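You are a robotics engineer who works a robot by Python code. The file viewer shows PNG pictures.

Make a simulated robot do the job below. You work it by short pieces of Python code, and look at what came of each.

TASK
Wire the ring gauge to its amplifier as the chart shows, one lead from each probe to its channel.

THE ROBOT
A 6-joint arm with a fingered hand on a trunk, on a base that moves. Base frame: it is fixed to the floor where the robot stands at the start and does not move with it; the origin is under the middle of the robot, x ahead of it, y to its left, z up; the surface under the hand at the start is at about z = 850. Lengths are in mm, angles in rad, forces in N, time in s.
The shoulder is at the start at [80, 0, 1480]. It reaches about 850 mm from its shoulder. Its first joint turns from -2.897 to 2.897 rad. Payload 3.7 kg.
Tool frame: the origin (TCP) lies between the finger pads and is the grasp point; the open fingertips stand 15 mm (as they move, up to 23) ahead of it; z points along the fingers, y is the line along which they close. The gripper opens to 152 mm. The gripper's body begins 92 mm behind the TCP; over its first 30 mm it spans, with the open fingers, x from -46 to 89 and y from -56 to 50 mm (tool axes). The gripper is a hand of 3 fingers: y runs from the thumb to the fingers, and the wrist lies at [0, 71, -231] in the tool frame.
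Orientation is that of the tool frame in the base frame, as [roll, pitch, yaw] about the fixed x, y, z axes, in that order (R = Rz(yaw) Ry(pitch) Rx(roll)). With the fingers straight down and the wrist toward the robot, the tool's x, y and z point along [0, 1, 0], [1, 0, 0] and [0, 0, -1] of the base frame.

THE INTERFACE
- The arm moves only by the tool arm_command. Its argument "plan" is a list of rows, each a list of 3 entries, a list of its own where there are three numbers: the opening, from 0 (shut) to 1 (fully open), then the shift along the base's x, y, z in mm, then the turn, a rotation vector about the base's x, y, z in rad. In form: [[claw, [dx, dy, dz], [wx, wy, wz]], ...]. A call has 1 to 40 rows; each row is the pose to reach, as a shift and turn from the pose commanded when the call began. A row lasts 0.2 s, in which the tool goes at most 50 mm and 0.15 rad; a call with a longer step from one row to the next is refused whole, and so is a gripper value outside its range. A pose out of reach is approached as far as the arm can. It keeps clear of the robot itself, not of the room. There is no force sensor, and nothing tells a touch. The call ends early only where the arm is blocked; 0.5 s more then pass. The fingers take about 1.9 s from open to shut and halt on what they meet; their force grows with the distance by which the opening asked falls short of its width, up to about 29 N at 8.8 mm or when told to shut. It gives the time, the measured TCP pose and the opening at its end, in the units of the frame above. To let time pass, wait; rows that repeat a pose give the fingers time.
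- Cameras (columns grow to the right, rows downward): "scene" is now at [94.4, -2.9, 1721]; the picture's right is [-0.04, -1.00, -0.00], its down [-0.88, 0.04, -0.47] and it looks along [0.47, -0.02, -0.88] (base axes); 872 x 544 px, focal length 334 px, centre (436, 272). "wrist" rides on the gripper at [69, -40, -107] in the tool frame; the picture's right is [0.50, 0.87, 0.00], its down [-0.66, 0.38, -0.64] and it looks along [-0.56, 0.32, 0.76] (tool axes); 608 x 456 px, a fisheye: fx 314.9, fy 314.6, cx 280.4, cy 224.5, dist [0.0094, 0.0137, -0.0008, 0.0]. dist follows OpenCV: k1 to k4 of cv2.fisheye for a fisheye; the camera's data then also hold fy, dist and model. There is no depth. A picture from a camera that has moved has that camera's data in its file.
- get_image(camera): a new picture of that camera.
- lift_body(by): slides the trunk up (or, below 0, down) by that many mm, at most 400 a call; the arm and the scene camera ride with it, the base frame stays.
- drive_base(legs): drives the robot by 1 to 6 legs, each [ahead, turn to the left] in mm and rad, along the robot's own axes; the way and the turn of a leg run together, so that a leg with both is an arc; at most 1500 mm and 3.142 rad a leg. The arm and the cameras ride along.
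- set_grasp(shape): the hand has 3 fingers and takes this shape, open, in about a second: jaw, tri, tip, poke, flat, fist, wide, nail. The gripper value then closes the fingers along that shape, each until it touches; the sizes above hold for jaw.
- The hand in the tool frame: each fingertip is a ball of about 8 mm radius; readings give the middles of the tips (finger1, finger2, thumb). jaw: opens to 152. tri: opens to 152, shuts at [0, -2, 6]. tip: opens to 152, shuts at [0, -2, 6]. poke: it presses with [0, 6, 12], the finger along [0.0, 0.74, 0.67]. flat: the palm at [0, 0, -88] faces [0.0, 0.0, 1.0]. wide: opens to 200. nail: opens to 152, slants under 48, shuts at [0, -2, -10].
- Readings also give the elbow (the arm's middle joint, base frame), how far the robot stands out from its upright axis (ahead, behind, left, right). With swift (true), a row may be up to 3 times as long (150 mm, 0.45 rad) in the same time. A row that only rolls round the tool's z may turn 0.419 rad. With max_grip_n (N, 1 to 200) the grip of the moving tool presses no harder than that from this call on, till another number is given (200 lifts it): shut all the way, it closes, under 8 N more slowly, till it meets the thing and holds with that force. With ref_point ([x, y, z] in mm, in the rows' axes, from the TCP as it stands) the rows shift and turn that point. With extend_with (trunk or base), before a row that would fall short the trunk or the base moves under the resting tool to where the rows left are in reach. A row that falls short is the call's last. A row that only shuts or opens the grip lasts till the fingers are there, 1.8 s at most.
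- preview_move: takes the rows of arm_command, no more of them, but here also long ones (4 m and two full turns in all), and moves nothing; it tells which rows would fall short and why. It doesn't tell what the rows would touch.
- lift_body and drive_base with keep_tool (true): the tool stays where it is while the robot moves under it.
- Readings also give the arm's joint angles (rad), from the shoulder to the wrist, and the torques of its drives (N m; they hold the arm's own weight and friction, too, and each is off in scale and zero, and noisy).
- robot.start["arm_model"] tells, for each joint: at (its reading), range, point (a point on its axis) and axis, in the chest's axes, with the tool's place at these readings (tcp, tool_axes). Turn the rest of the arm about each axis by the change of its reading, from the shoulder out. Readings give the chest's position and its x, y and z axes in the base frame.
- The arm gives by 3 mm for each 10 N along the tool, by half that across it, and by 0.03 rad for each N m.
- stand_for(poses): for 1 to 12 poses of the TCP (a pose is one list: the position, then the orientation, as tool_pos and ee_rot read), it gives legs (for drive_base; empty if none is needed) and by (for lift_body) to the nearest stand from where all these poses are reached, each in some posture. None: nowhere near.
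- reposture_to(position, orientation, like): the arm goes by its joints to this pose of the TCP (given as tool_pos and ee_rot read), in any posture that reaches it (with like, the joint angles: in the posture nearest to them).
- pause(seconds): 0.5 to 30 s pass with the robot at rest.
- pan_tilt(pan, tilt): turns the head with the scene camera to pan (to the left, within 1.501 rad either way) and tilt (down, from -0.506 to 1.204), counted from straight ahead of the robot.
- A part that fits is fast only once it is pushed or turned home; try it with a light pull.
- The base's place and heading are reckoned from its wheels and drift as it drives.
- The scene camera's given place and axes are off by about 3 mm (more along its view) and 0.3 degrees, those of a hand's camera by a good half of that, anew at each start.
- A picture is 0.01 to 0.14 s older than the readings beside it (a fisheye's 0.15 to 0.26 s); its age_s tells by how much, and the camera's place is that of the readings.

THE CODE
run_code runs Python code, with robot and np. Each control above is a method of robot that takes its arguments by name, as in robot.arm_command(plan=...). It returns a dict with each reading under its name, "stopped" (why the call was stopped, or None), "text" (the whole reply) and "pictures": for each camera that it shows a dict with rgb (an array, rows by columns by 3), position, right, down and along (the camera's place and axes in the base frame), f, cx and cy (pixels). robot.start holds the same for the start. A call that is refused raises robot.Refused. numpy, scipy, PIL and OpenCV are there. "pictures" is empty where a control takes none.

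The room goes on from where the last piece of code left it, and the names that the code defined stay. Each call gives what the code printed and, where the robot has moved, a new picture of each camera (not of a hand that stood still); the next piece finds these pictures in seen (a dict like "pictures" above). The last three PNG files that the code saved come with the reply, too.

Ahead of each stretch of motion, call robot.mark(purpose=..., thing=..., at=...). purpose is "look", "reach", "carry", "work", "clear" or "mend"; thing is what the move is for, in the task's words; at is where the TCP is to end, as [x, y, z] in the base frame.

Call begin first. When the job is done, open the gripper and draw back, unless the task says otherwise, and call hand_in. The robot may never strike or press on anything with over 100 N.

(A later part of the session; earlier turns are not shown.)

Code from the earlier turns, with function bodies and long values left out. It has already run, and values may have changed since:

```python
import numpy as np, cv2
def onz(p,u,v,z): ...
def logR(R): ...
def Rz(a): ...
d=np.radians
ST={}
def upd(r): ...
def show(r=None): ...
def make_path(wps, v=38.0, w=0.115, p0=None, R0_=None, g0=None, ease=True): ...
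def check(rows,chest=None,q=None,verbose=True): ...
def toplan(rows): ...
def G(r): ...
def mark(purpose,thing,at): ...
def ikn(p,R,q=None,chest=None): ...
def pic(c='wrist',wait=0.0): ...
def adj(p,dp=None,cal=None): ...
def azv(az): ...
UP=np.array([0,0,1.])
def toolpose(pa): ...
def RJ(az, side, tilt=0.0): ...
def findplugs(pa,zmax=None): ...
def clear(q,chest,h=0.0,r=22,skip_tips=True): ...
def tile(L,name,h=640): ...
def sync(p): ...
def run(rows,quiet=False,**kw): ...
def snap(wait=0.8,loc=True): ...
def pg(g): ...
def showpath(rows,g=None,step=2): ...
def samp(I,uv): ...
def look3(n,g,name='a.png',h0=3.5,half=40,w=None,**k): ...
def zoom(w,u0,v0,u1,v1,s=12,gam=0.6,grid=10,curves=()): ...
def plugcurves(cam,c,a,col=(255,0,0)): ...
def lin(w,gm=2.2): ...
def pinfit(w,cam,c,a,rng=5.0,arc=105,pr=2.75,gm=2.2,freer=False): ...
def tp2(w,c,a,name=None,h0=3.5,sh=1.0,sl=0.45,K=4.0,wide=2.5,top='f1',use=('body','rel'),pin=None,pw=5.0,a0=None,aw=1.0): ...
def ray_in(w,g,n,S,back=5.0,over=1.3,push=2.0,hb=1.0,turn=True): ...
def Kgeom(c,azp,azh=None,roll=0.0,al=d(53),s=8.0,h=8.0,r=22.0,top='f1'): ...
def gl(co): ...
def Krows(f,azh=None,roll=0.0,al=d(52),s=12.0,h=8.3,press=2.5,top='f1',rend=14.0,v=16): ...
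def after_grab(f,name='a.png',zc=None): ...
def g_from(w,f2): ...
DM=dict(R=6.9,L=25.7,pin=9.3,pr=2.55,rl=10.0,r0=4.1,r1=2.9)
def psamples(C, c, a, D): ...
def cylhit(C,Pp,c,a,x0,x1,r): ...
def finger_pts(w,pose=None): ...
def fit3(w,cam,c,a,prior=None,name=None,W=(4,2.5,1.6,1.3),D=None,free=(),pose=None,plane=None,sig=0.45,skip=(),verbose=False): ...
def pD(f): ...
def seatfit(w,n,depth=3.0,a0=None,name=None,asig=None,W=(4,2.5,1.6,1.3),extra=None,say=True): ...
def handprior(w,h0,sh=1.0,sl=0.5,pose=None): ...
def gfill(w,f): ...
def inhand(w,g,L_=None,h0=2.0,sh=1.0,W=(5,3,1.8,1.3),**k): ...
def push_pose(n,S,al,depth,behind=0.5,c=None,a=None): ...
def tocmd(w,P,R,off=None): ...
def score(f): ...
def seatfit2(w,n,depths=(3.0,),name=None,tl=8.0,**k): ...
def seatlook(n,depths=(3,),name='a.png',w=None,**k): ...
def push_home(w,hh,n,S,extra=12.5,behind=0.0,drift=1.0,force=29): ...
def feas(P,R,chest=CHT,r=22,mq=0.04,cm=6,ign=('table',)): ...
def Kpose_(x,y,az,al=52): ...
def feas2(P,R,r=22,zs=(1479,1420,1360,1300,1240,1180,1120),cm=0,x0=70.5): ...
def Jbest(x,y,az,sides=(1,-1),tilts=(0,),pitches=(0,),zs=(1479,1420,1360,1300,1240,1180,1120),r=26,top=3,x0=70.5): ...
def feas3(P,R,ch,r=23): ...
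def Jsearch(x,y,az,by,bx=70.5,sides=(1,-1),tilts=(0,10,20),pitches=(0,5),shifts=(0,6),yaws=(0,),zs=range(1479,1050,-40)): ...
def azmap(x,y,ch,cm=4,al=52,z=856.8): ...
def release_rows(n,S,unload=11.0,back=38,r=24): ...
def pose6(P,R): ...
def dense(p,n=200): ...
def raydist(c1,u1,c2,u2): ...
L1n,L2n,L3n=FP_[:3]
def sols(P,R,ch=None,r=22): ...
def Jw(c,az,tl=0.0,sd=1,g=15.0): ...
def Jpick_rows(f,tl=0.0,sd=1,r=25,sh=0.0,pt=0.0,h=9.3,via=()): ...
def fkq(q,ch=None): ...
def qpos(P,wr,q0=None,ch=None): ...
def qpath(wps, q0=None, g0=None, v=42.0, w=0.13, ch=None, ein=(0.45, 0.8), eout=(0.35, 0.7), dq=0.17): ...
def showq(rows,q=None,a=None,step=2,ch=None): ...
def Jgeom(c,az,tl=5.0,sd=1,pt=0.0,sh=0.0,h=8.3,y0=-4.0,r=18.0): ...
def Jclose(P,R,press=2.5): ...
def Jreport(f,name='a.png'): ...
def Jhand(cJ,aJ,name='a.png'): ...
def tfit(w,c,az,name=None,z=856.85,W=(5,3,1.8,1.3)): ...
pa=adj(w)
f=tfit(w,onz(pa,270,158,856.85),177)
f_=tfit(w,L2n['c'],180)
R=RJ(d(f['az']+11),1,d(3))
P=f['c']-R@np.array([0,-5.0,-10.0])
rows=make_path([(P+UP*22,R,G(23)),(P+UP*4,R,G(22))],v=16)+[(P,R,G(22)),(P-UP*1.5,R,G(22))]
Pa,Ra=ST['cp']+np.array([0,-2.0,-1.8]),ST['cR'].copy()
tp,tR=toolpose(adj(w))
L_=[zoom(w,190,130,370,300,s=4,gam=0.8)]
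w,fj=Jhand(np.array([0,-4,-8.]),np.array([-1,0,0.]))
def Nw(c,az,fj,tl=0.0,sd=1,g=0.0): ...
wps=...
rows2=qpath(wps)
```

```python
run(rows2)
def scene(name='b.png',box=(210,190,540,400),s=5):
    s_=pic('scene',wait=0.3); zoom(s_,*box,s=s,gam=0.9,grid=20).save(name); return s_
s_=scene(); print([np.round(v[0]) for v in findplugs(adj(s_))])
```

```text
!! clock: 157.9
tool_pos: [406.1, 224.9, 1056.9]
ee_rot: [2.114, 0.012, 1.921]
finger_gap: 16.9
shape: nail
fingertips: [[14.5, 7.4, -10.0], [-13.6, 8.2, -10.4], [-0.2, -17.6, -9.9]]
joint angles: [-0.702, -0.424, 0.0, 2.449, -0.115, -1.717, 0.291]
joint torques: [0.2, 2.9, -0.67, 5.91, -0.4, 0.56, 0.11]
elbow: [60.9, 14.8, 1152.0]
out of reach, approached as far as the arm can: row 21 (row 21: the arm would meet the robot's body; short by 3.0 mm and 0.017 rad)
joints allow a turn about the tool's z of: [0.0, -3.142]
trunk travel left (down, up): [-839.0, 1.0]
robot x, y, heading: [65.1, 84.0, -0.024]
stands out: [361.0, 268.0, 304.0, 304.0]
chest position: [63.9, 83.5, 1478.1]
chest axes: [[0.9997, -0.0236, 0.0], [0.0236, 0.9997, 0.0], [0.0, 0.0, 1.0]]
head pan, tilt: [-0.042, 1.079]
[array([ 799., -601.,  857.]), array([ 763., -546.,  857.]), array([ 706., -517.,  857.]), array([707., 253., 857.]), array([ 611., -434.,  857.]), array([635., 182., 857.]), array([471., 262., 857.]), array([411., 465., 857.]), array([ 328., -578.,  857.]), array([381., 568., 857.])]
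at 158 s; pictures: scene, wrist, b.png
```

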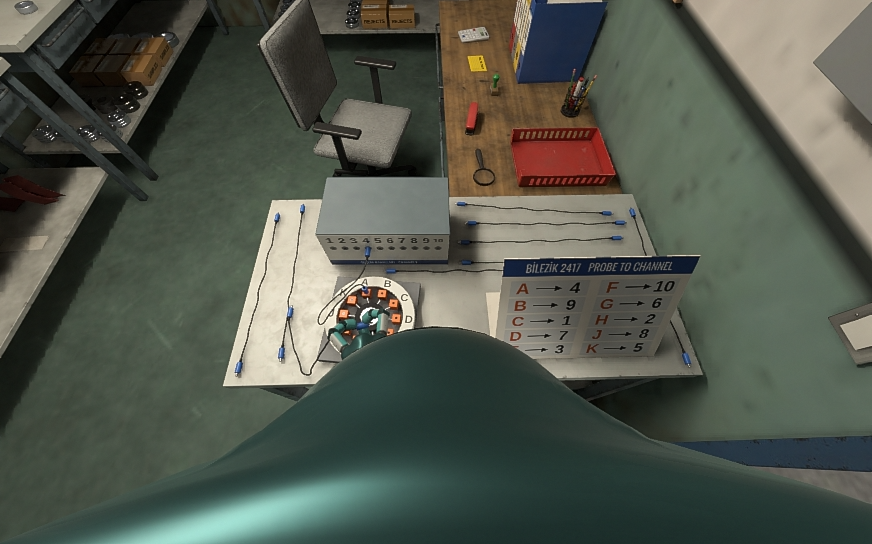

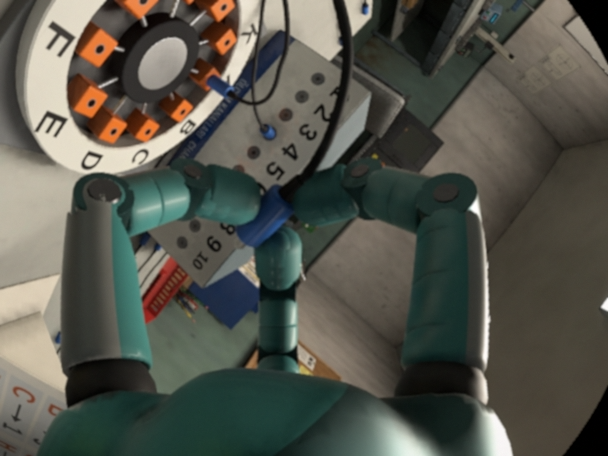

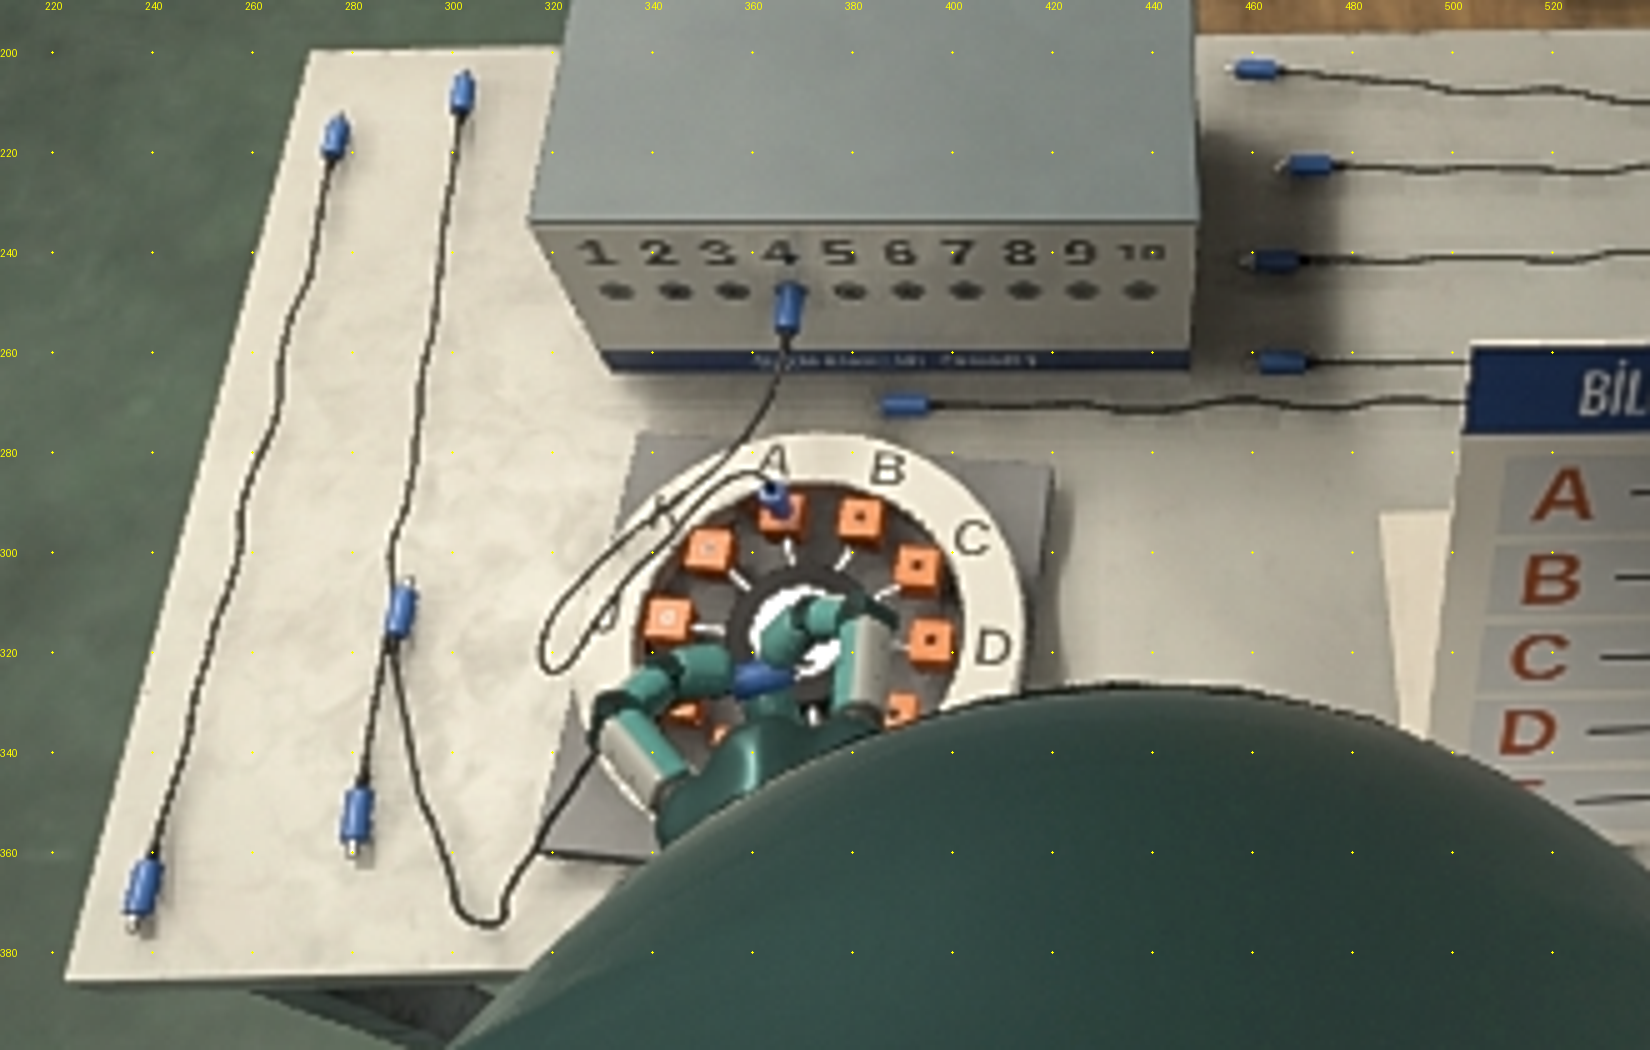

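```python
def prev(rows):
    r=robot.preview_move(plan=toplan(rows[:40])); t=r['text']; return t
def run(rows,quiet=False,pv=True,**kw):
    for i in range(0,len(rows),40):
        ch=rows[i:i+40]
        if pv and len(ch)>6:
            t=prev(ch)
            if 'short' in t and 'no row' not in t.lower() and 'none' not in t.lower()[:80]: print('PREVIEW:',t); raise RuntimeError('preview')
        r=upd(robot.arm_command(plan=toplan(ch),**kw))
        ST['cp'],ST['cR'],ST['cg']=ch[-1]
        e=ST['p']-ST['cp']; er=logR(ST['R']@ST['cR'].T)
        if r['stopped'] or np.linalg.norm(e)>25 or 'short' in r['text']:
            print('!!',r['text']); ST['cp'],ST['cR']=ST['p'].copy(),ST['R'].copy(); raise RuntimeError('stopped')
    if not quiet: show(r); print('  err',e,np.round(er,4))
    return r
w=snap(); sync(w); ST['cg']=0.0; print(ST['cp'],ST['p'])
wps=[(qpos((445,110,965),[-0.33,-1.85,-0.5]),0.),Nw((440,30,880),321,fj,-7),Nw((452,15,858.5),322,fj,-2)]
rows2=qpath(wps); check(rows2); showq(rows2,None,fj['a'],step=2); print(prev(rows2))
```

```text
[ 405.    224.76 1056.15] [ 406.1  224.9 1056.9]
rows 13 q end [ 0.    0.15  1.31 -0.58 -1.79 -1.08] min q5 -1.86 min q3 1.31 {'amp': (134, 29, 12), 'chart': (55, 32, 11), 'gauge': (48, 18, 8), 'wall': (572, 6, 0), 'table': (27, 24, 12), 'ring': (36, 18, 7), 'plugs': (145, 17, 3)}
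0 [ 411.  214. 1051.] [-0.66 -0.41  2.43 -0.14 -1.74  0.23] z [ 0.8  0.3 -0.5] az -74 el 0
2 [ 431.  171. 1022.] [-0.47 -0.36  2.34 -0.21 -1.79 -0.07] z [ 0.8  0.2 -0.6] az -71 el 8
4 [443. 123. 979.] [-0.28 -0.28  2.19 -0.3  -1.84 -0.39] z [ 0.6  0.1 -0.8] az -63 el 14
6 [448.  88. 938.] [-0.14 -0.18  2.   -0.38 -1.86 -0.71] z [ 0.5  0.1 -0.9] az -53 el 14
8 [446.  60. 902.] [-0.04 -0.06  1.78 -0.44 -1.86 -0.98] z [ 0.3  0.1 -1. ] az -43 el 8
10 [442.  33. 868.] [ 0.01  0.08  1.48 -0.52 -1.86 -1.12] z [ 0.   0.1 -1. ] az -38 el 0
12 [453.  20. 849.] [ 0.    0.15  1.31 -0.58 -1.79 -1.08] z [ 0.  0. -1.] az -38 el 1
would fall short: row 1, 2, 3, 4, 5, 6, 7, 8, 9, 10, 11, 12, 13 (row 1: the arm would meet the robot's body; short by 12.0 mm and 0.035 rad; another posture of the arm reaches the last pose; with extend_with the robot looks for a place from which the rows are in reach)
fingertips at the last pose, as now bent (base frame): [[447.0, 34.0, 860.0], [471.0, 20.0, 861.0], [445.0, 6.0, 859.0]]
at 158 s; pictures: scene, wrist
```

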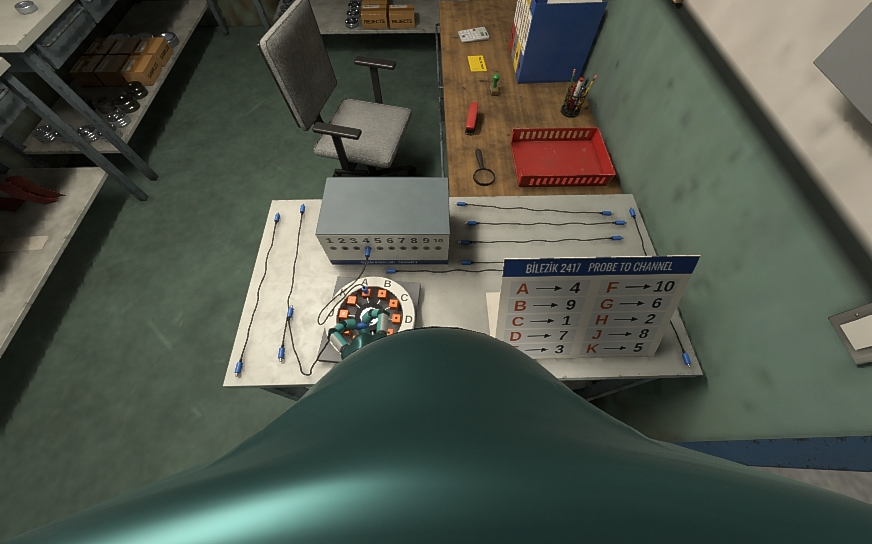

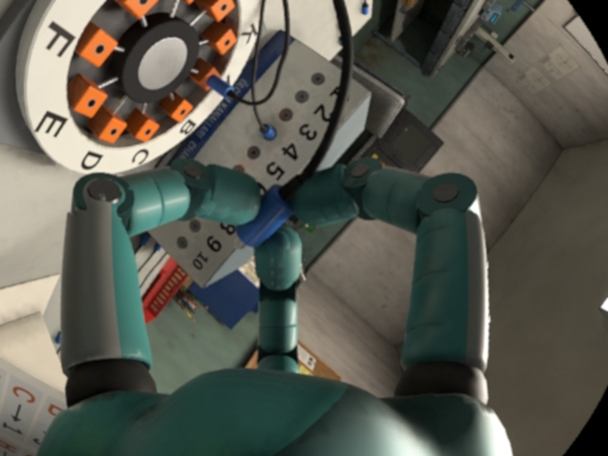

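```python
wps=[(qpos((445,195,1025),[-0.15,-1.78,0.12]),0.),(qpos((462,100,955),[-0.35,-1.86,-0.55]),0.),Nw((442,30,880),321,fj,-7),Nw((452,15,858.5),322,fj,-2)]
rows2=qpath(wps); check(rows2); showq(rows2,None,fj['a'],step=2); t=prev(rows2); print(t)
if 'would fall short' not in t:
    run(rows2,pv=False); s_=scene(); print([np.round(v[0]) for v in findplugs(adj(s_))])
```

```text
rows 13 q end [ 0.    0.15  1.31 -0.58 -1.79 -1.08] min q5 -1.86 min q3 1.31 {'amp': (134, 29, 12), 'chart': (55, 32, 11), 'gauge': (48, 18, 8), 'wall': (579, 6, 0), 'table': (27, 24, 12), 'ring': (36, 18, 7), 'plugs': (122, 17, 2)}
0 [ 419.  217. 1046.] [-0.65 -0.39  2.4  -0.13 -1.74  0.25] z [ 0.8  0.3 -0.5] az -76 el -1
2 [ 457.  174. 1008.] [-0.44 -0.27  2.24 -0.18 -1.81 -0.02] z [ 0.7  0.2 -0.6] az -74 el 6
4 [463. 125. 976.] [-0.27 -0.22  2.13 -0.29 -1.85 -0.36] z [ 0.6  0.1 -0.8] az -66 el 13
6 [462.  87. 939.] [-0.14 -0.14  1.97 -0.38 -1.86 -0.68] z [ 0.5  0.1 -0.9] az -55 el 14
8 [454.  60. 904.] [-0.04 -0.04  1.77 -0.44 -1.86 -0.96] z [ 0.3  0.1 -1. ] az -44 el 9
10 [444.  34. 869.] [ 0.01  0.09  1.48 -0.52 -1.86 -1.12] z [ 0.1  0.1 -1. ] az -38 el 1
12 [453.  20. 849.] [ 0.    0.15  1.31 -0.58 -1.79 -1.08] z [ 0.  0. -1.] az -38 el 1
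every row is in reach
fingertips at the last pose, as now bent (base frame): [[447.0, 34.0, 860.0], [471.0, 20.0, 861.0], [445.0, 6.0, 859.0]]
t 161.1 p [454.9, 21.7, 848.5] e [3.107, -0.005, 2.582] gap 16.9 tips [[13.5, 8.5, -11.4], [-13.6, 8.2, -10.4], [-0.2, -17.6, -9.9]] 
  q [0.003, 0.162, 0.0, 1.293, -0.572, -1.796, -1.073] tau [0.4, 9.89, -0.65, 5.32, -0.7, -0.07, 0.1] chest [64.0, 83.6, 1478.2] stop None
  err [ 1.53  2.   -0.99] [ 0.    0.   -0.01]
[array([ 799., -601.,  857.]), array([ 763., -546.,  857.]), array([ 706., -517.,  857.]), array([706., 253., 857.]), array([ 611., -434.,  857.]), array([635., 182., 857.]), array([411., 465., 857.]), array([ 328., -578.,  857.]), array([380., 568., 857.])]
at 161 s; pictures: scene, wrist, b.png
```

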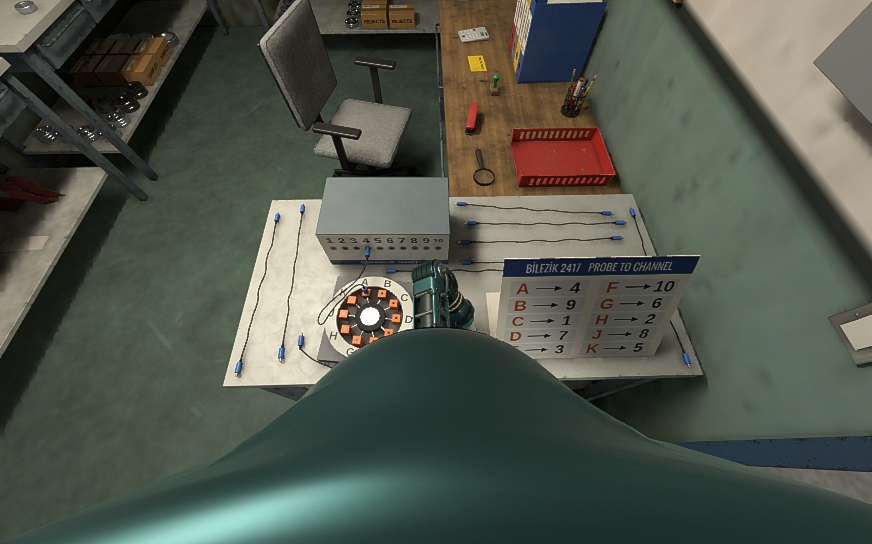

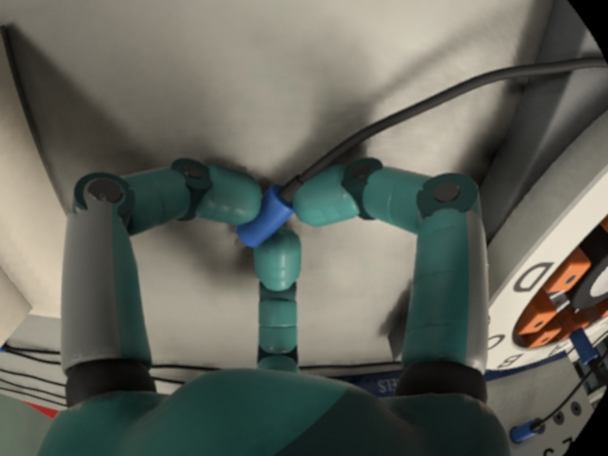

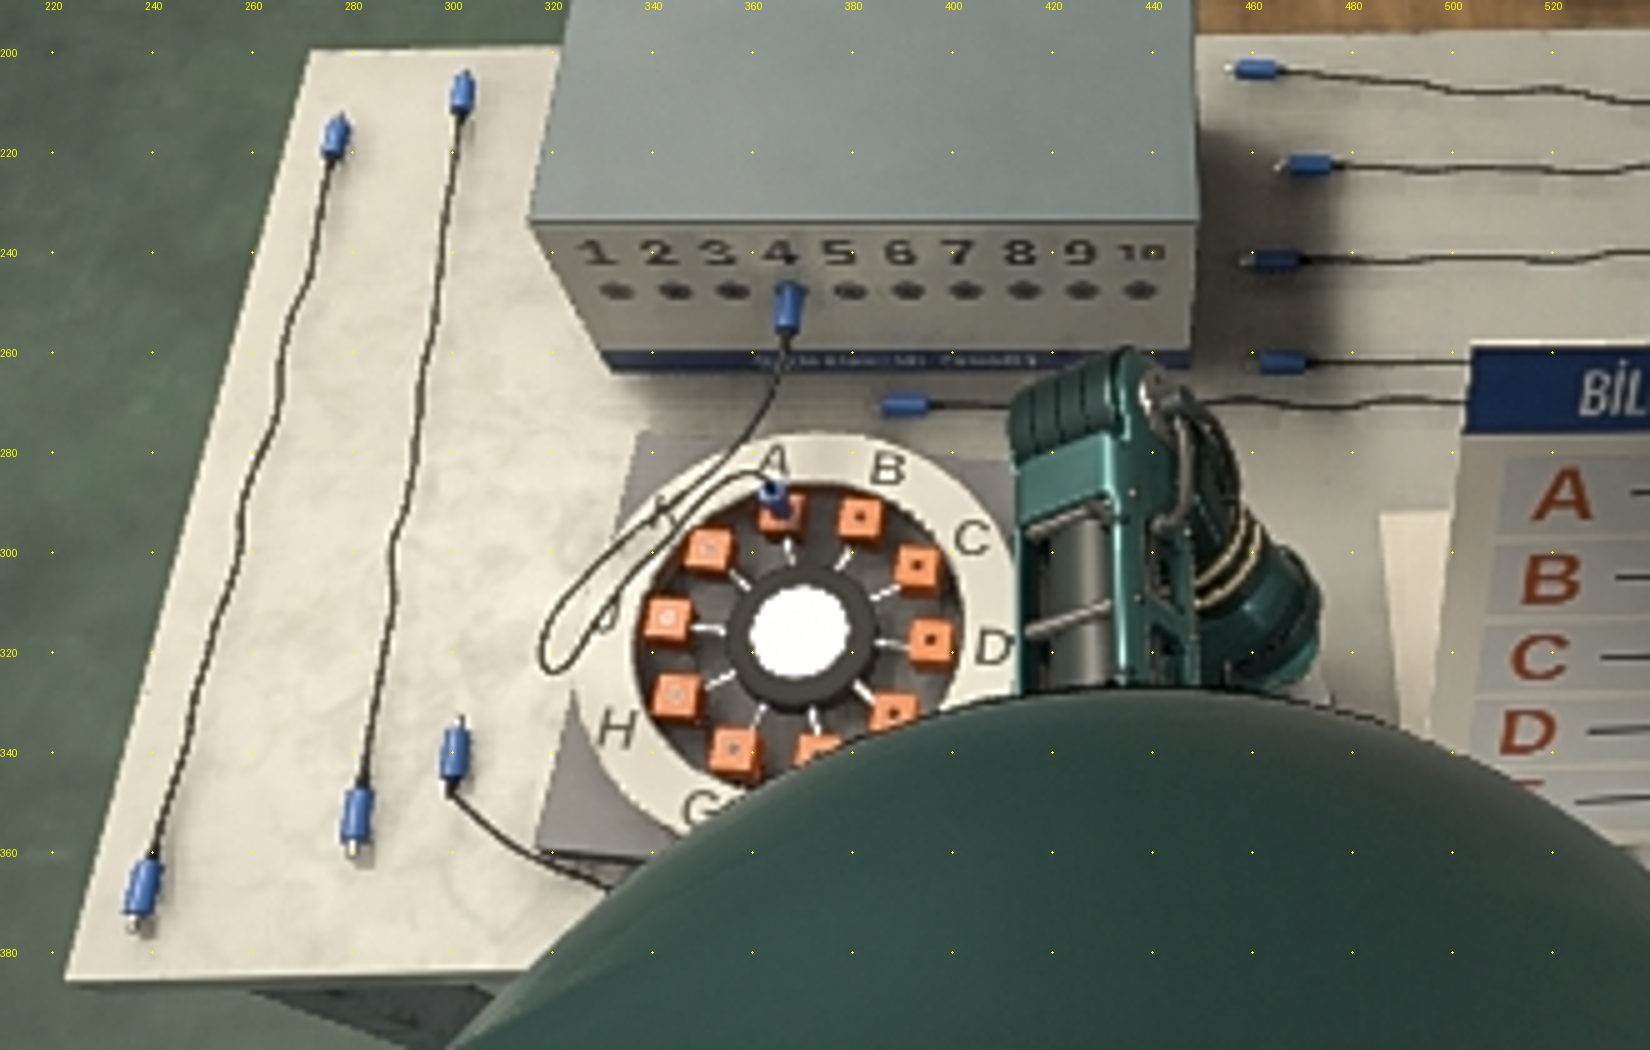

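```python
def run(rows,quiet=False,pv=True,**kw):
    for i in range(0,len(rows),40):
        ch=rows[i:i+40]
        if pv and len(ch)>6:
            t=prev(ch)
            if 'every row is in reach' not in t: print('PREVIEW:',t); raise RuntimeError('preview')
        r=upd(robot.arm_command(plan=toplan(ch),**kw))
        ST['cp'],ST['cR'],ST['cg']=ch[-1]
        e=ST['p']-ST['cp']; er=logR(ST['R']@ST['cR'].T)
        if r['stopped'] or np.linalg.norm(e)>25 or 'short' in r['text']:
            print('!!',r['text']); ST['cp'],ST['cR']=ST['p'].copy(),ST['R'].copy(); raise RuntimeError('stopped')
    if not quiet: show(r); print('  err',e,np.round(er,4))
    return r
def shape(s_):
    r=upd(robot.set_grasp(shape=s_)); ST['cg']=1.0; return r
def Klook(c,az,azh=None,al=52,back=30,up=16,s=12.0):
    Pk,Rk=Kgeom(np.array([c[0],c[1],856.85]),d(az),None if azh is None else d(azh),0,d(al),s); return Pk-Rk[:,2]*back+UP*up,Rk
Pl,Rk=Klook((452,15),-45); qk=ikn(Pl,Rk,np.array([0,-0.3,1.6,0.1,-0.9,1.5])); print(qk)
Pa,Ra=ST['cp'].copy(),ST['cR'].copy(); qa=ikn(Pa+UP*22,Ra)
qm=qpos((455,25,935),qa[3:]*0.62+qk[3:]*0.38); print(qm)
rows=[(Pa,Ra,G(19)),(Pa+UP*1,Ra,G(25))]; rows+=qpath([(qa,G(28)),(qm,G(50))],q0=ikn(Pa+UP,Ra),g0=G(25),eout=(0.6,)); check(rows); showq(rows,step=3); print(clear(qm,ST['chest'],ST['h'],r=84))
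mark('clear','near plug of the second lead',rows[-1][0])
run(rows); shape('jaw')
w=snap(); pa=adj(w); print([(np.round(v[0]),v[1],np.round(v[2])) for v in findplugs(pa)])
```

```text
[-0.17 -0.45  1.84  0.01 -0.63  1.7 ]
[-0.06 -0.37  1.98 -0.36 -1.4  -0.05]
rows 14 q end [-0.06 -0.37  1.98 -0.36 -1.4  -0.05] min q5 -1.87 min q3 1.31 {'amp': (119, 29, 4), 'chart': (46, 24, 4), 'gauge': (48, 19, 1), 'wall': (584, 24, 3), 'table': (27, 24, 0), 'ring': (47, 18, 9), 'plugs': (171, 18, 11)}
0 [453.  20. 849.] [ 0.    0.15  1.31 -0.58 -1.79 -1.08] z [ 0.  0. -1.] 
3 [462.  20. 885.] [ 0.    0.11  1.51 -0.59 -1.87 -1.12] z [ 0.1  0.  -1. ] 
6 [471.  23. 924.] [-0.02 -0.08  1.84 -0.54 -1.79 -0.89] z [ 0.4 -0.  -0.9] 
9 [468.  26. 933.] [-0.04 -0.23  1.95 -0.46 -1.62 -0.51] z [ 0.6 -0.1 -0.8] 
12 [458.  26. 935.] [-0.06 -0.35  1.98 -0.38 -1.44 -0.13] z [ 0.8 -0.1 -0.6] 
13 [455.  25. 935.] [-0.06 -0.37  1.98 -0.36 -1.4  -0.05] z [ 0.8 -0.2 -0.6] 
{'amp': (155, 27), 'chart': (59, 28), 'gauge': (57, 17), 'wall': (591, 27), 'table': (45, 24), 'ring': (35, 17), 'plugs': (143, 17)}
t 164.8 p [455.6, 25.2, 935.4] e [2.253, 0.369, 1.647] gap 83.1 tips [[43.3, 25.5, 6.0], [-42.6, 24.9, 6.3], [-0.3, -49.9, 5.3]] 
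  q [-0.051, -0.368, 0.0, 1.977, -0.358, -1.398, -0.061] tau [0.86, 3.23, -0.57, 6.08, -0.48, 0.56, 0.08] chest [63.6, 83.5, 1478.1] stop None
  err [0.6 0.2 0.4] [ 0. -0. -0.]
[(array([457.,  13., 857.]), np.int32(820), array([193.,  78.])), (array([650.,  86., 857.]), np.int32(62), array([390.,  73.])), (array([730., 105., 857.]), np.int32(249), array([414.,  80.])), (array([653.,  49., 857.]), np.int32(40), array([359.,  92.])), (array([646., -43., 857.]), np.int32(191), array([286., 136.])), (array([718., -47., 857.]), np.int32(133), array([310., 139.])), (array([865., -54., 857.]), np.int32(36), array([341., 143.])), (array([783., -75., 857.]), np.int32(93), array([313., 149.]))]
at 166 s; pictures: scene, wrist
```

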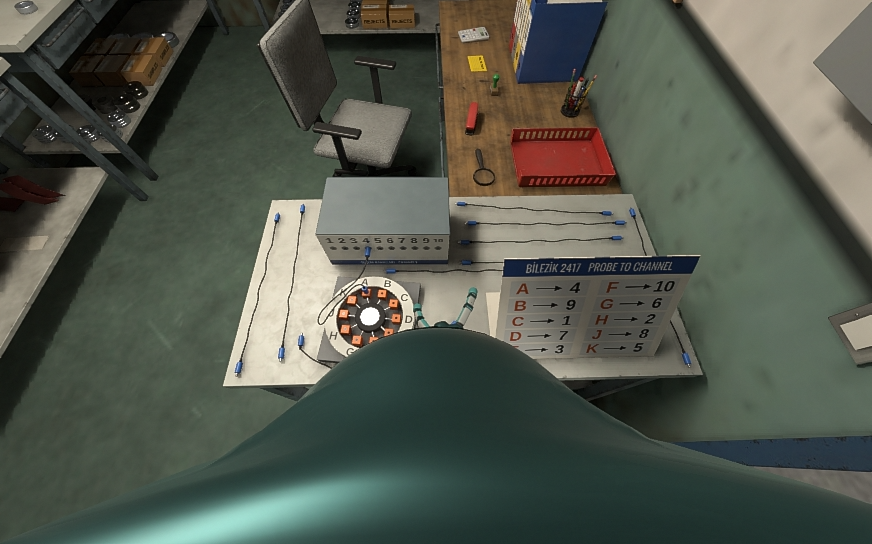

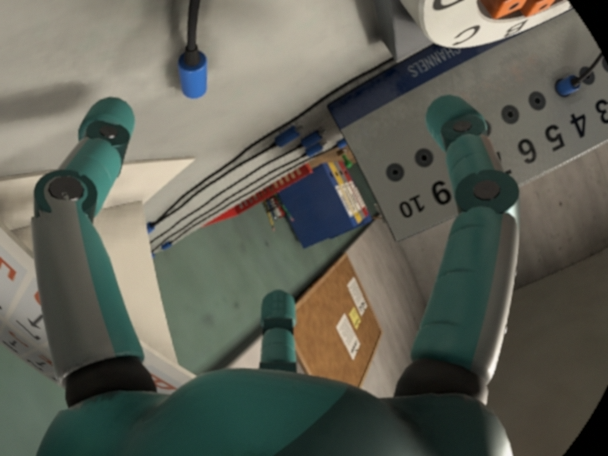

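```python
L_=[]; f=max((tfit(w,(457,13),az_) for az_ in (-25,-35,-45,-55)),key=score); f=tfit(w,f['c'],f['az'],L_); print(f); tile(L_,'a.png')
def pv1(P,R):
    t=robot.preview_move(plan=[[0.2,list(map(float,P-ST['cp'])),list(map(float,logR(R@ST['cR'].T)))]])['text']; return t.split('\n')[0][:150]
for azh in (f['az'],f['az']-10,f['az']-20,f['az']-30):
    for al in (52,):
        Pk,Rk=Kgeom(f['c'],d(f['az']),d(azh),0,d(al),12.0); print(round(azh),sols(Pk,Rk),pv1(Pk,Rk))
        Pk=Pk+UP*25-Rk[:,2]*5; print('    up',sols(Pk,Rk),pv1(Pk,Rk))
```

```text
{'c': array([454.69,  15.52, 856.85]), 'a': array([ 0.69, -0.72,  0.  ]), 'n': 72, 'rms': 0.35, 'az': -46.38787227474153, 'sd': array([0.2, 0.4])}
-46 [(array([-0.08, -0.36,  1.65,  0.11, -0.54,  1.56]), (23, 'gauge', 24))] every row is in reach
    up [(array([-0.1 , -0.39,  1.78,  0.07, -0.63,  1.61]), (25, 'ring', 24))] would fall short: row 1 (row 1: the arm would meet the robot's body; short by 17.0 mm and 0.873 rad; the last pose is in reach with the trunk moved by
-56 [(array([-0.22, -0.31,  1.61, -0.3 , -0.58,  2.14]), (16, 'ring', 26))] every row is in reach
    up [(array([-0.24, -0.34,  1.75, -0.28, -0.69,  2.12]), (23, 'ring', 24))] every row is in reach
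-66 [(array([-0.31, -0.24,  1.56, -0.54, -0.71,  2.52]), (9, 'ring', 32))] every row is in reach
    up [(array([-0.33, -0.27,  1.7 , -0.5 , -0.81,  2.47]), (24, 'ring', 25))] every row is in reach
-76 [(array([-0.37, -0.16,  1.49, -0.67, -0.84,  2.77]), (3, 'ring', 32))] every row is in reach
    up [(array([-0.38, -0.19,  1.63, -0.62, -0.94,  2.7 ]), (25, 'ring', 25))] every row is in reach
at 166 s; pictures: scene, wrist, a.png
```

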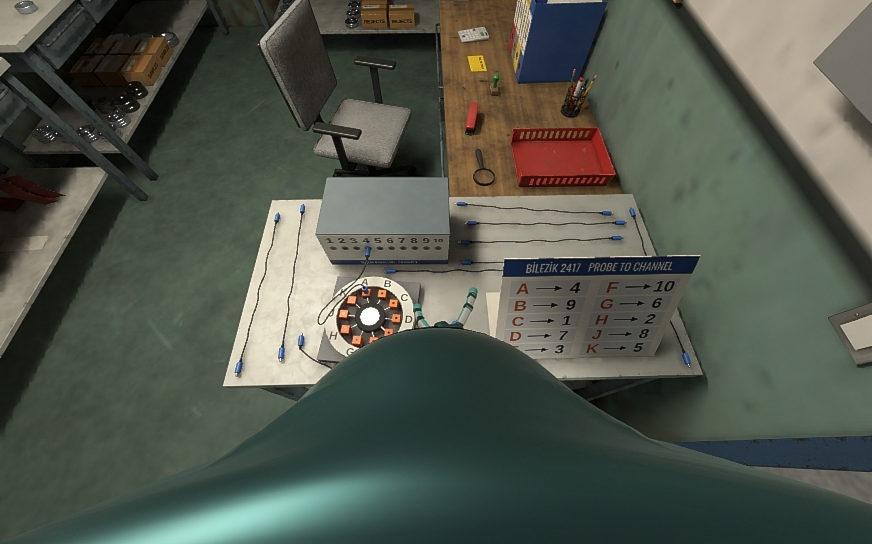

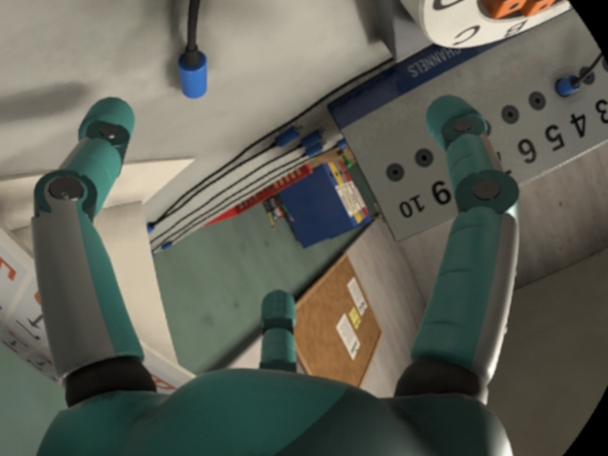

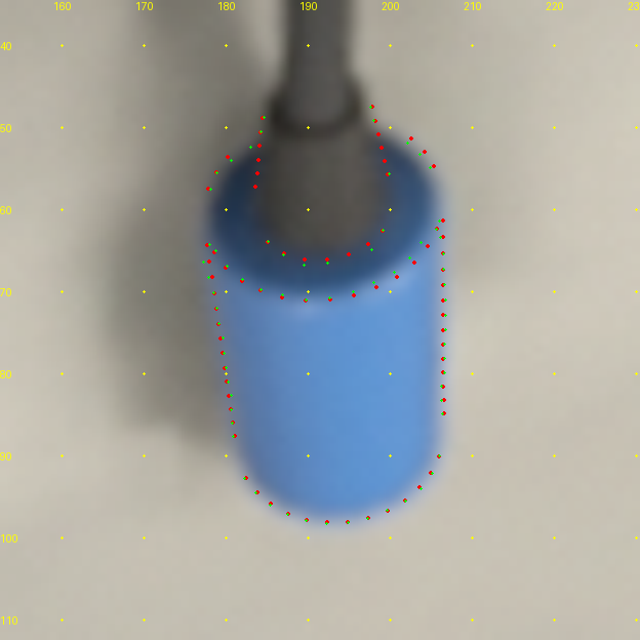

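```python
sync(w); ST['cg']=G(50); print(ST['r']['fingertips'])
AZH=-52
Pk,Rk=Kgeom(f['c'],d(f['az']),d(AZH),0,d(52),12.0); Pl=Pk+UP*17; ql=ikn(Pl,Rk,qk); print(ql)
wps=[(qpos((478,14,915),ST['q'][3:]*0.45+ql[3:]*0.55),G(30)),(ql,G(23))]
rows=qpath(wps,g0=G(75),eout=(0.5,)); check(rows); showq(rows,step=3)
mark('reach','plug of the second lead, for channel 5',Pk)
run(rows)
w=snap(); L_=[]; f=tfit(w,f['c'],f['az'],L_); print(f); tp,tR=toolpose(adj(w)); print(ST['cp']-tp); tile(L_,'a.png')
```

```text
[[72.1, 41.6, 7.2], [-72.6, 41.2, 5.4], [0.1, -84.1, 6.8]]
[-0.16 -0.35  1.71 -0.13 -0.61  1.89]
rows 17 q end [-0.16 -0.35  1.71 -0.13 -0.61  1.89] min q5 -1.38 min q3 1.71 {'amp': (131, 17, 5), 'chart': (59, 29, 3), 'gauge': (28, 24, 15), 'wall': (595, 27, 1), 'table': (18, 24, 7), 'ring': (14, 34, 5), 'plugs': (122, 34, 10)}
0 [460.  25. 935.] [-0.07 -0.36  1.96 -0.35 -1.38  0.01] z [ 0.8 -0.2 -0.6] 
3 [476.  24. 927.] [-0.12 -0.34  1.85 -0.3  -1.21  0.41] z [ 0.8 -0.3 -0.5] 
6 [480.  19. 918.] [-0.16 -0.33  1.78 -0.26 -1.05  0.8 ] z [ 0.8 -0.5 -0.4] 
9 [476.  10. 913.] [-0.16 -0.33  1.74 -0.21 -0.91  1.15] z [ 0.7 -0.6 -0.4] 
12 [467.   7. 904.] [-0.16 -0.34  1.72 -0.17 -0.77  1.49] z [ 0.6 -0.6 -0.5] 
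15 [456.  14. 890.] [-0.16 -0.35  1.71 -0.13 -0.63  1.83] z [ 0.5 -0.6 -0.6] 
16 [454.  16. 887.] [-0.16 -0.35  1.71 -0.13 -0.61  1.89] z [ 0.5 -0.6 -0.6] 
t 169.6 p [455.5, 17.4, 886.3] e [2.568, -0.749, -0.149] gap 29.6 tips [[19.1, 11.7, 5.7], [-19.8, 12.0, 5.2], [-0.3, -23.4, 6.0]] 
  q [-0.162, -0.346, 0.0, 1.705, -0.131, -0.609, 1.888] tau [0.2, 3.73, -0.77, 5.57, -0.55, 0.81, 0.0] chest [64.0, 83.5, 1478.1] stop None
  err [ 1.48  1.36 -1.15] [-0.  0.  0.]
too few edges 0
{'c': array([454.69,  15.52, 856.85]), 'a': array([ 0.69, -0.72,  0.  ]), 'n': 0, 'rms': 9, 'D': {'R': 6.85, 'L': 25.7, 'pin': 9.55, 'pr': 2.55, 'rl': 10.0, 'r0': 4.0, 'r1': 2.85}, 'az': np.float64(-46.38787227474153)}
[-0.92 -1.44  0.94]
Traceback (most recent call last):
  File "code143", line 8, in <module>
    w=snap(); L_=[]; f=tfit(w,f['c'],f['az'],L_); print(f); tp,tR=toolpose(adj(w)); print(ST['cp']-tp); tile(L_,'a.png')
                                                                                                        ~~~~^^^^^^^^^^^^
ValueError: cannot write empty image
at 170 s; pictures: scene, wrist
```

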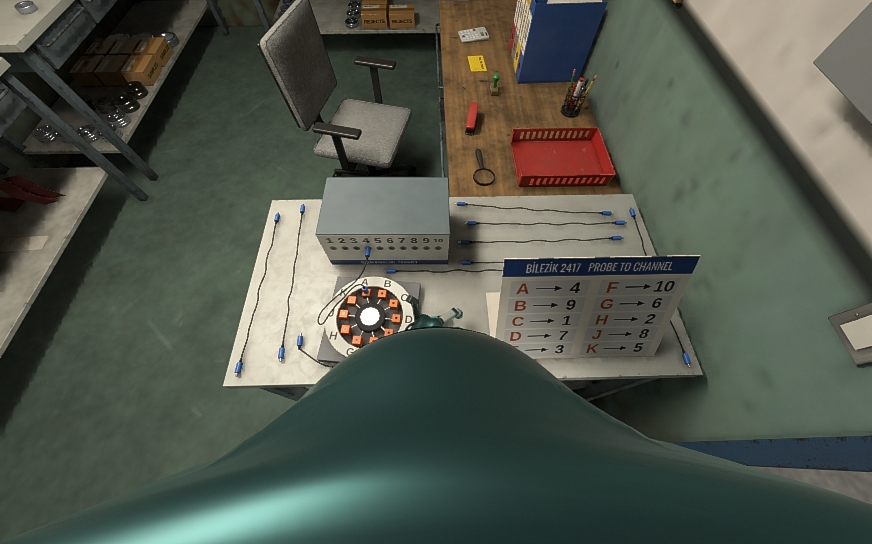

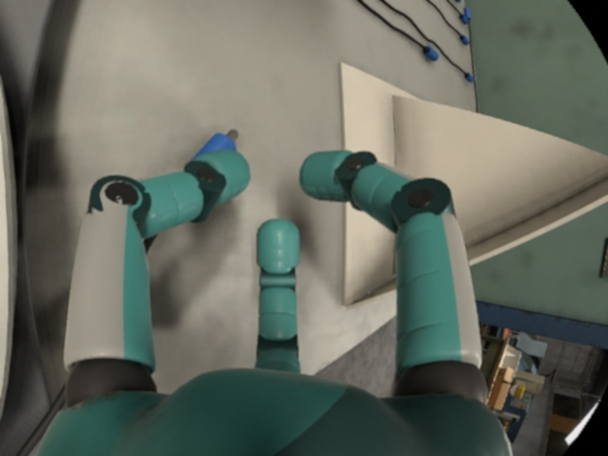

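```python
pa=adj(w); pb=onz(pa,233,134.5,856.85); pc=onz(pa,148,245,853); print(pb,pc)
def tfind(w,c,azs,name=None,ds=(0,),z=856.85):
    o=[tfit(w,np.asarray(c)[:2]+azv(d(az_))[:2]*s_,az_,z=z) for az_ in azs for s_ in ds]; f=max(o,key=score); return tfit(w,f['c'],f['az'],name,z=z,W=(2,1.4))
L_=[]; o=[tfit(w,pb-azv(d(az_))*19.8,az_) for az_ in (-70,-60,-50,-40)]; 
for f_ in o: print(f_['c'],f_['az'],f_['n'],f_['rms'])
f1_=max(o,key=score); f1_=tfit(w,f1_['c'],f1_['az'],L_); L_.append(zoom(w,100,100,280,280,s=4,gam=0.8)); tile(L_,'a.png')
```

```text
[489.1   17.24 856.85] [442.48  65.76 853.  ]
[476.66  32.47 856.85] -49.9890672437137 31 0.29
[476.66  32.46 856.85] -49.98168963702769 31 0.29
[476.66  32.46 856.85] -49.98432557773484 31 0.29
[476.66  32.46 856.85] -49.98237204952418 31 0.29
at 170 s; pictures: a.png
```

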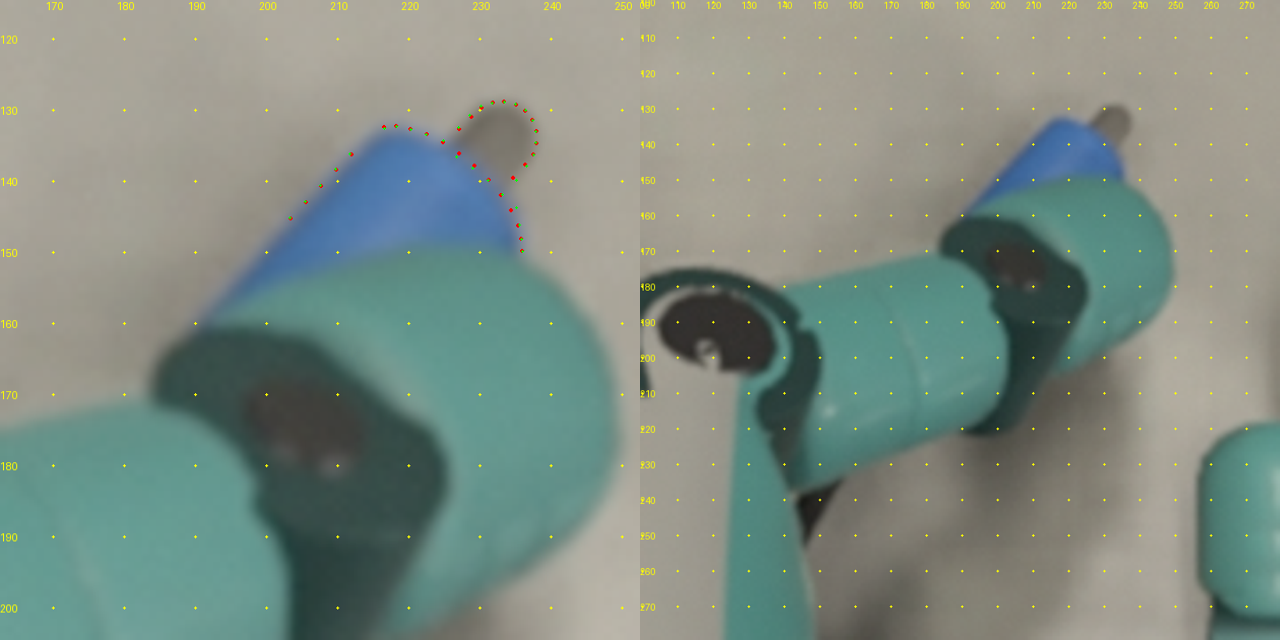

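```python
w=snap(); f=tfit(w,f1_['c'],f1_['az']); print(f); sync(w)
def Krows(f,azh=None,al=52,s=12.0,h=9.0,press=2.5,rend=14.0,via=()):
    al=d(al); Pk,Rk=Kgeom(f['c'],d(f['az']),None if azh is None else d(azh),0.0,al,s,h,22.0,'f1')
    rows=make_path([(Pk+v_,Rk,G(22)) for v_ in via]+[(Pk+UP*6,Rk,G(22)),(Pk,Rk,G(22))],v=15)
    dz=0.5*np.sin(al)
    return rows+[(Pk-UP*(dz*2.5+press*0.4),Rk,G(19.5)),(Pk-UP*(dz*5+press*0.8),Rk,G(17)),(Pk-UP*(dz*6+press),Rk,G(rend))]
def Kreport(f,name='a.png'):
    w=snap(); pa=adj(w); tp,tR=toolpose(pa); Tt=w['tips']@tR.T+tp; a=azv(d(f['az'])); l=np.cross(UP,a); c0=f['c']+l*((Tt[1:].mean(0)-f['c'])@l); L_=[]
    f2=tfind(w,c0,(f['az'],),L_,ds=(-2,0,2.5),z=f['c'][2]); fg=(Tt-f2['c'])@np.stack([f2['a'],np.cross(UP,f2['a']),UP],1)
    print('cmd-tool',ST['cp']-tp,f2); print('fingers',fg.ravel(),'s=%.1f h=%.1f'%(fg[1:,0].mean()+DM['L']/2,fg[1:,2].mean())); tile(L_,name)
    g=gfill(w,dict(c=tR.T@(f2['c']-tp),a=tR.T@f2['a'])); g['h']=float(fg[1:,2].mean()); return w,f2,g
rows=Krows(f,azh=-52,s=11.0,via=(UP*16,)); check(rows)
run(rows,max_grip_n=7)
w,f2,g=Kreport(f)
```

```text
{'c': array([476.64,  32.45, 856.85]), 'a': array([ 0.64, -0.77, -0.  ]), 'n': 31, 'rms': 0.28, 'az': -49.955085904842406, 'sd': array([0.3, 1.1])}
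rows 7 q end [-0.24 -0.26  1.56 -0.24 -0.56  2.04] min q5 -0.64 min q3 1.56 {'amp': (139, 34, 2), 'chart': (103, 28, 0), 'gauge': (2, 24, 3), 'wall': (622, 6, 0), 'table': (9, 24, 6), 'ring': (-1, 25, 3), 'plugs': (113, 34, 4)}
t 171.5 p [474.5, 31.5, 870.6] e [2.614, -0.76, -0.183] gap 19.7 tips [[7.8, 5.2, 1.8], [-11.0, 6.3, 4.4], [0.1, -13.1, 3.0]] 
  q [-0.215, -0.272, 0.0, 1.59, -0.173, -0.555, 1.984] tau [-2.04, 2.85, -0.68, 2.04, 0.85, -0.12, 0.22] chest [61.6, 82.7, 1478.5] stop None
  err [-0.96 -2.36  3.95] [ 0.03 -0.01 -0.  ]
too few edges 11
cmd-tool [ 1.19 -0.37 -3.27] {'c': array([475.91,  34.62, 856.85]), 'a': array([ 0.64, -0.77, -0.  ]), 'n': 48, 'rms': 0.51, 'az': -50.02249868207125, 'sd': array([0.1, 0.4])}
fingers [  6.48  -2.55  19.21  -1.7  -12.22   5.04  -2.05  10.12   6.48] s=11.0 h=5.8
at 172 s; pictures: scene, wrist, a.png
```

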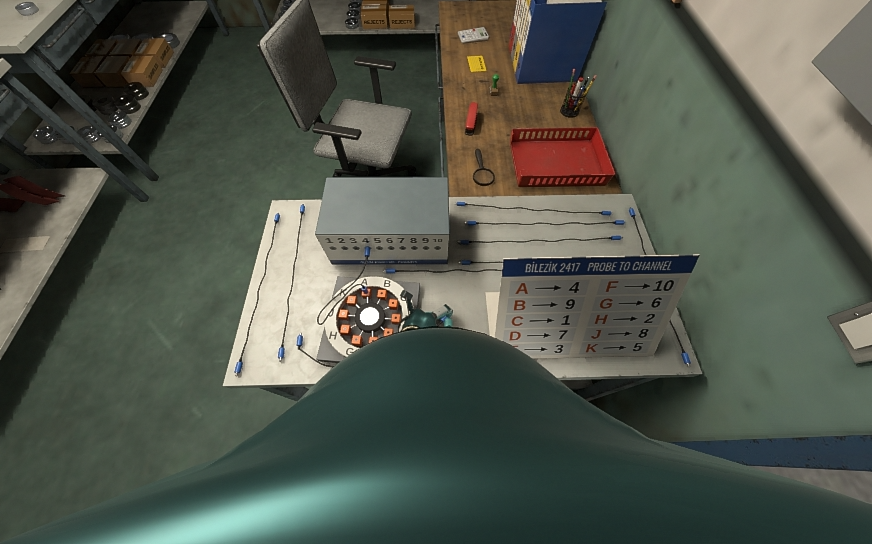

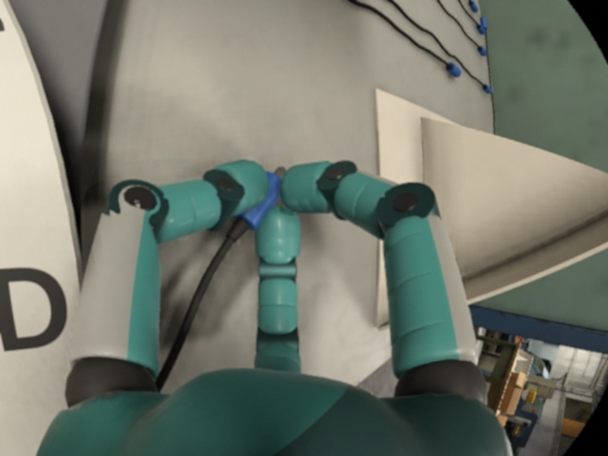

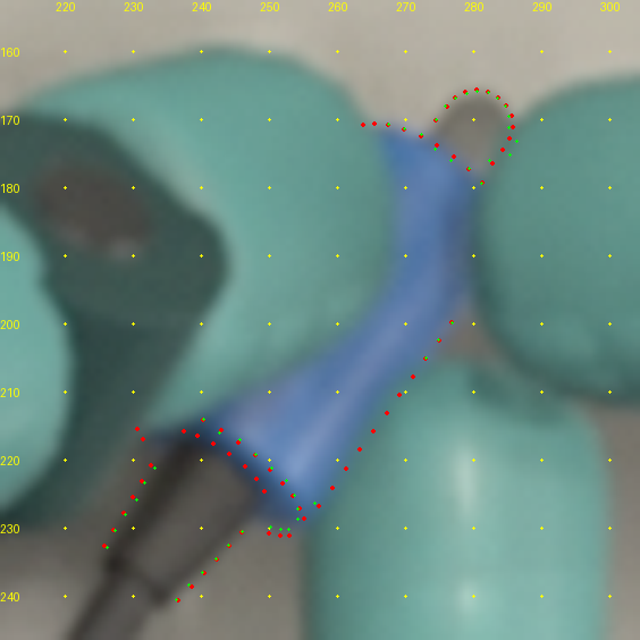

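```python
Pa,Ra=ST['cp'].copy(),ST['cR'].copy(); v_=np.array([8,-20,0.])
mark('mend','plug of the second lead, for channel 5',Pa+v_)
run([(Pa+v_*0.3+UP*1.5,Ra,G(14)),(Pa+v_*0.75+UP*2,Ra,G(14)),(Pa+v_+UP*2,Ra,G(14)),(Pa+v_+UP*4,Ra,G(20)),(Pa+v_+UP*7,Ra,G(24)),(Pa+v_+UP*7,Ra,G(24))])
w=snap(wait=1.5); L_=[]; pa=adj(w); tp,tR=toolpose(pa); print(ST['cp']-tp)
b_=min(findplugs(pa),key=lambda v:np.linalg.norm(v[0]-tp)); f=tfind(w,b_[0],(-40,-50,-60),L_); print(f); tile(L_,'a.png')
print(sols(*Kgeom(f['c'],d(f['az']),None,0,d(52),11.0)))
```

```text
t 173.2 p [483.1, 13.3, 874.8] e [2.579, -0.754, -0.162] gap 31.2 tips [[18.0, 9.5, 4.1], [-18.8, 11.7, 4.5], [0.1, -22.4, 5.6]] 
  q [-0.12, -0.262, 0.0, 1.59, -0.077, -0.565, 1.822] tau [0.38, 5.39, -0.59, 5.69, -0.5, 0.94, -0.01] chest [65.1, 85.0, 1478.2] stop None
  err [-0.36 -0.56  1.15] [ 0. -0. -0.]
[ 1.12 -0.35 -0.48]
{'c': array([484.55,  14.62, 856.85]), 'a': array([ 0.64, -0.77,  0.  ]), 'n': 71, 'rms': 0.46, 'az': -50.45235781945581, 'sd': array([0.1, 0.3])}
[(array([-0.12, -0.26,  1.58, -0.04, -0.56,  1.76]), (13, 'ring', 26))]
at 173 s; pictures: scene, wrist, a.png
```

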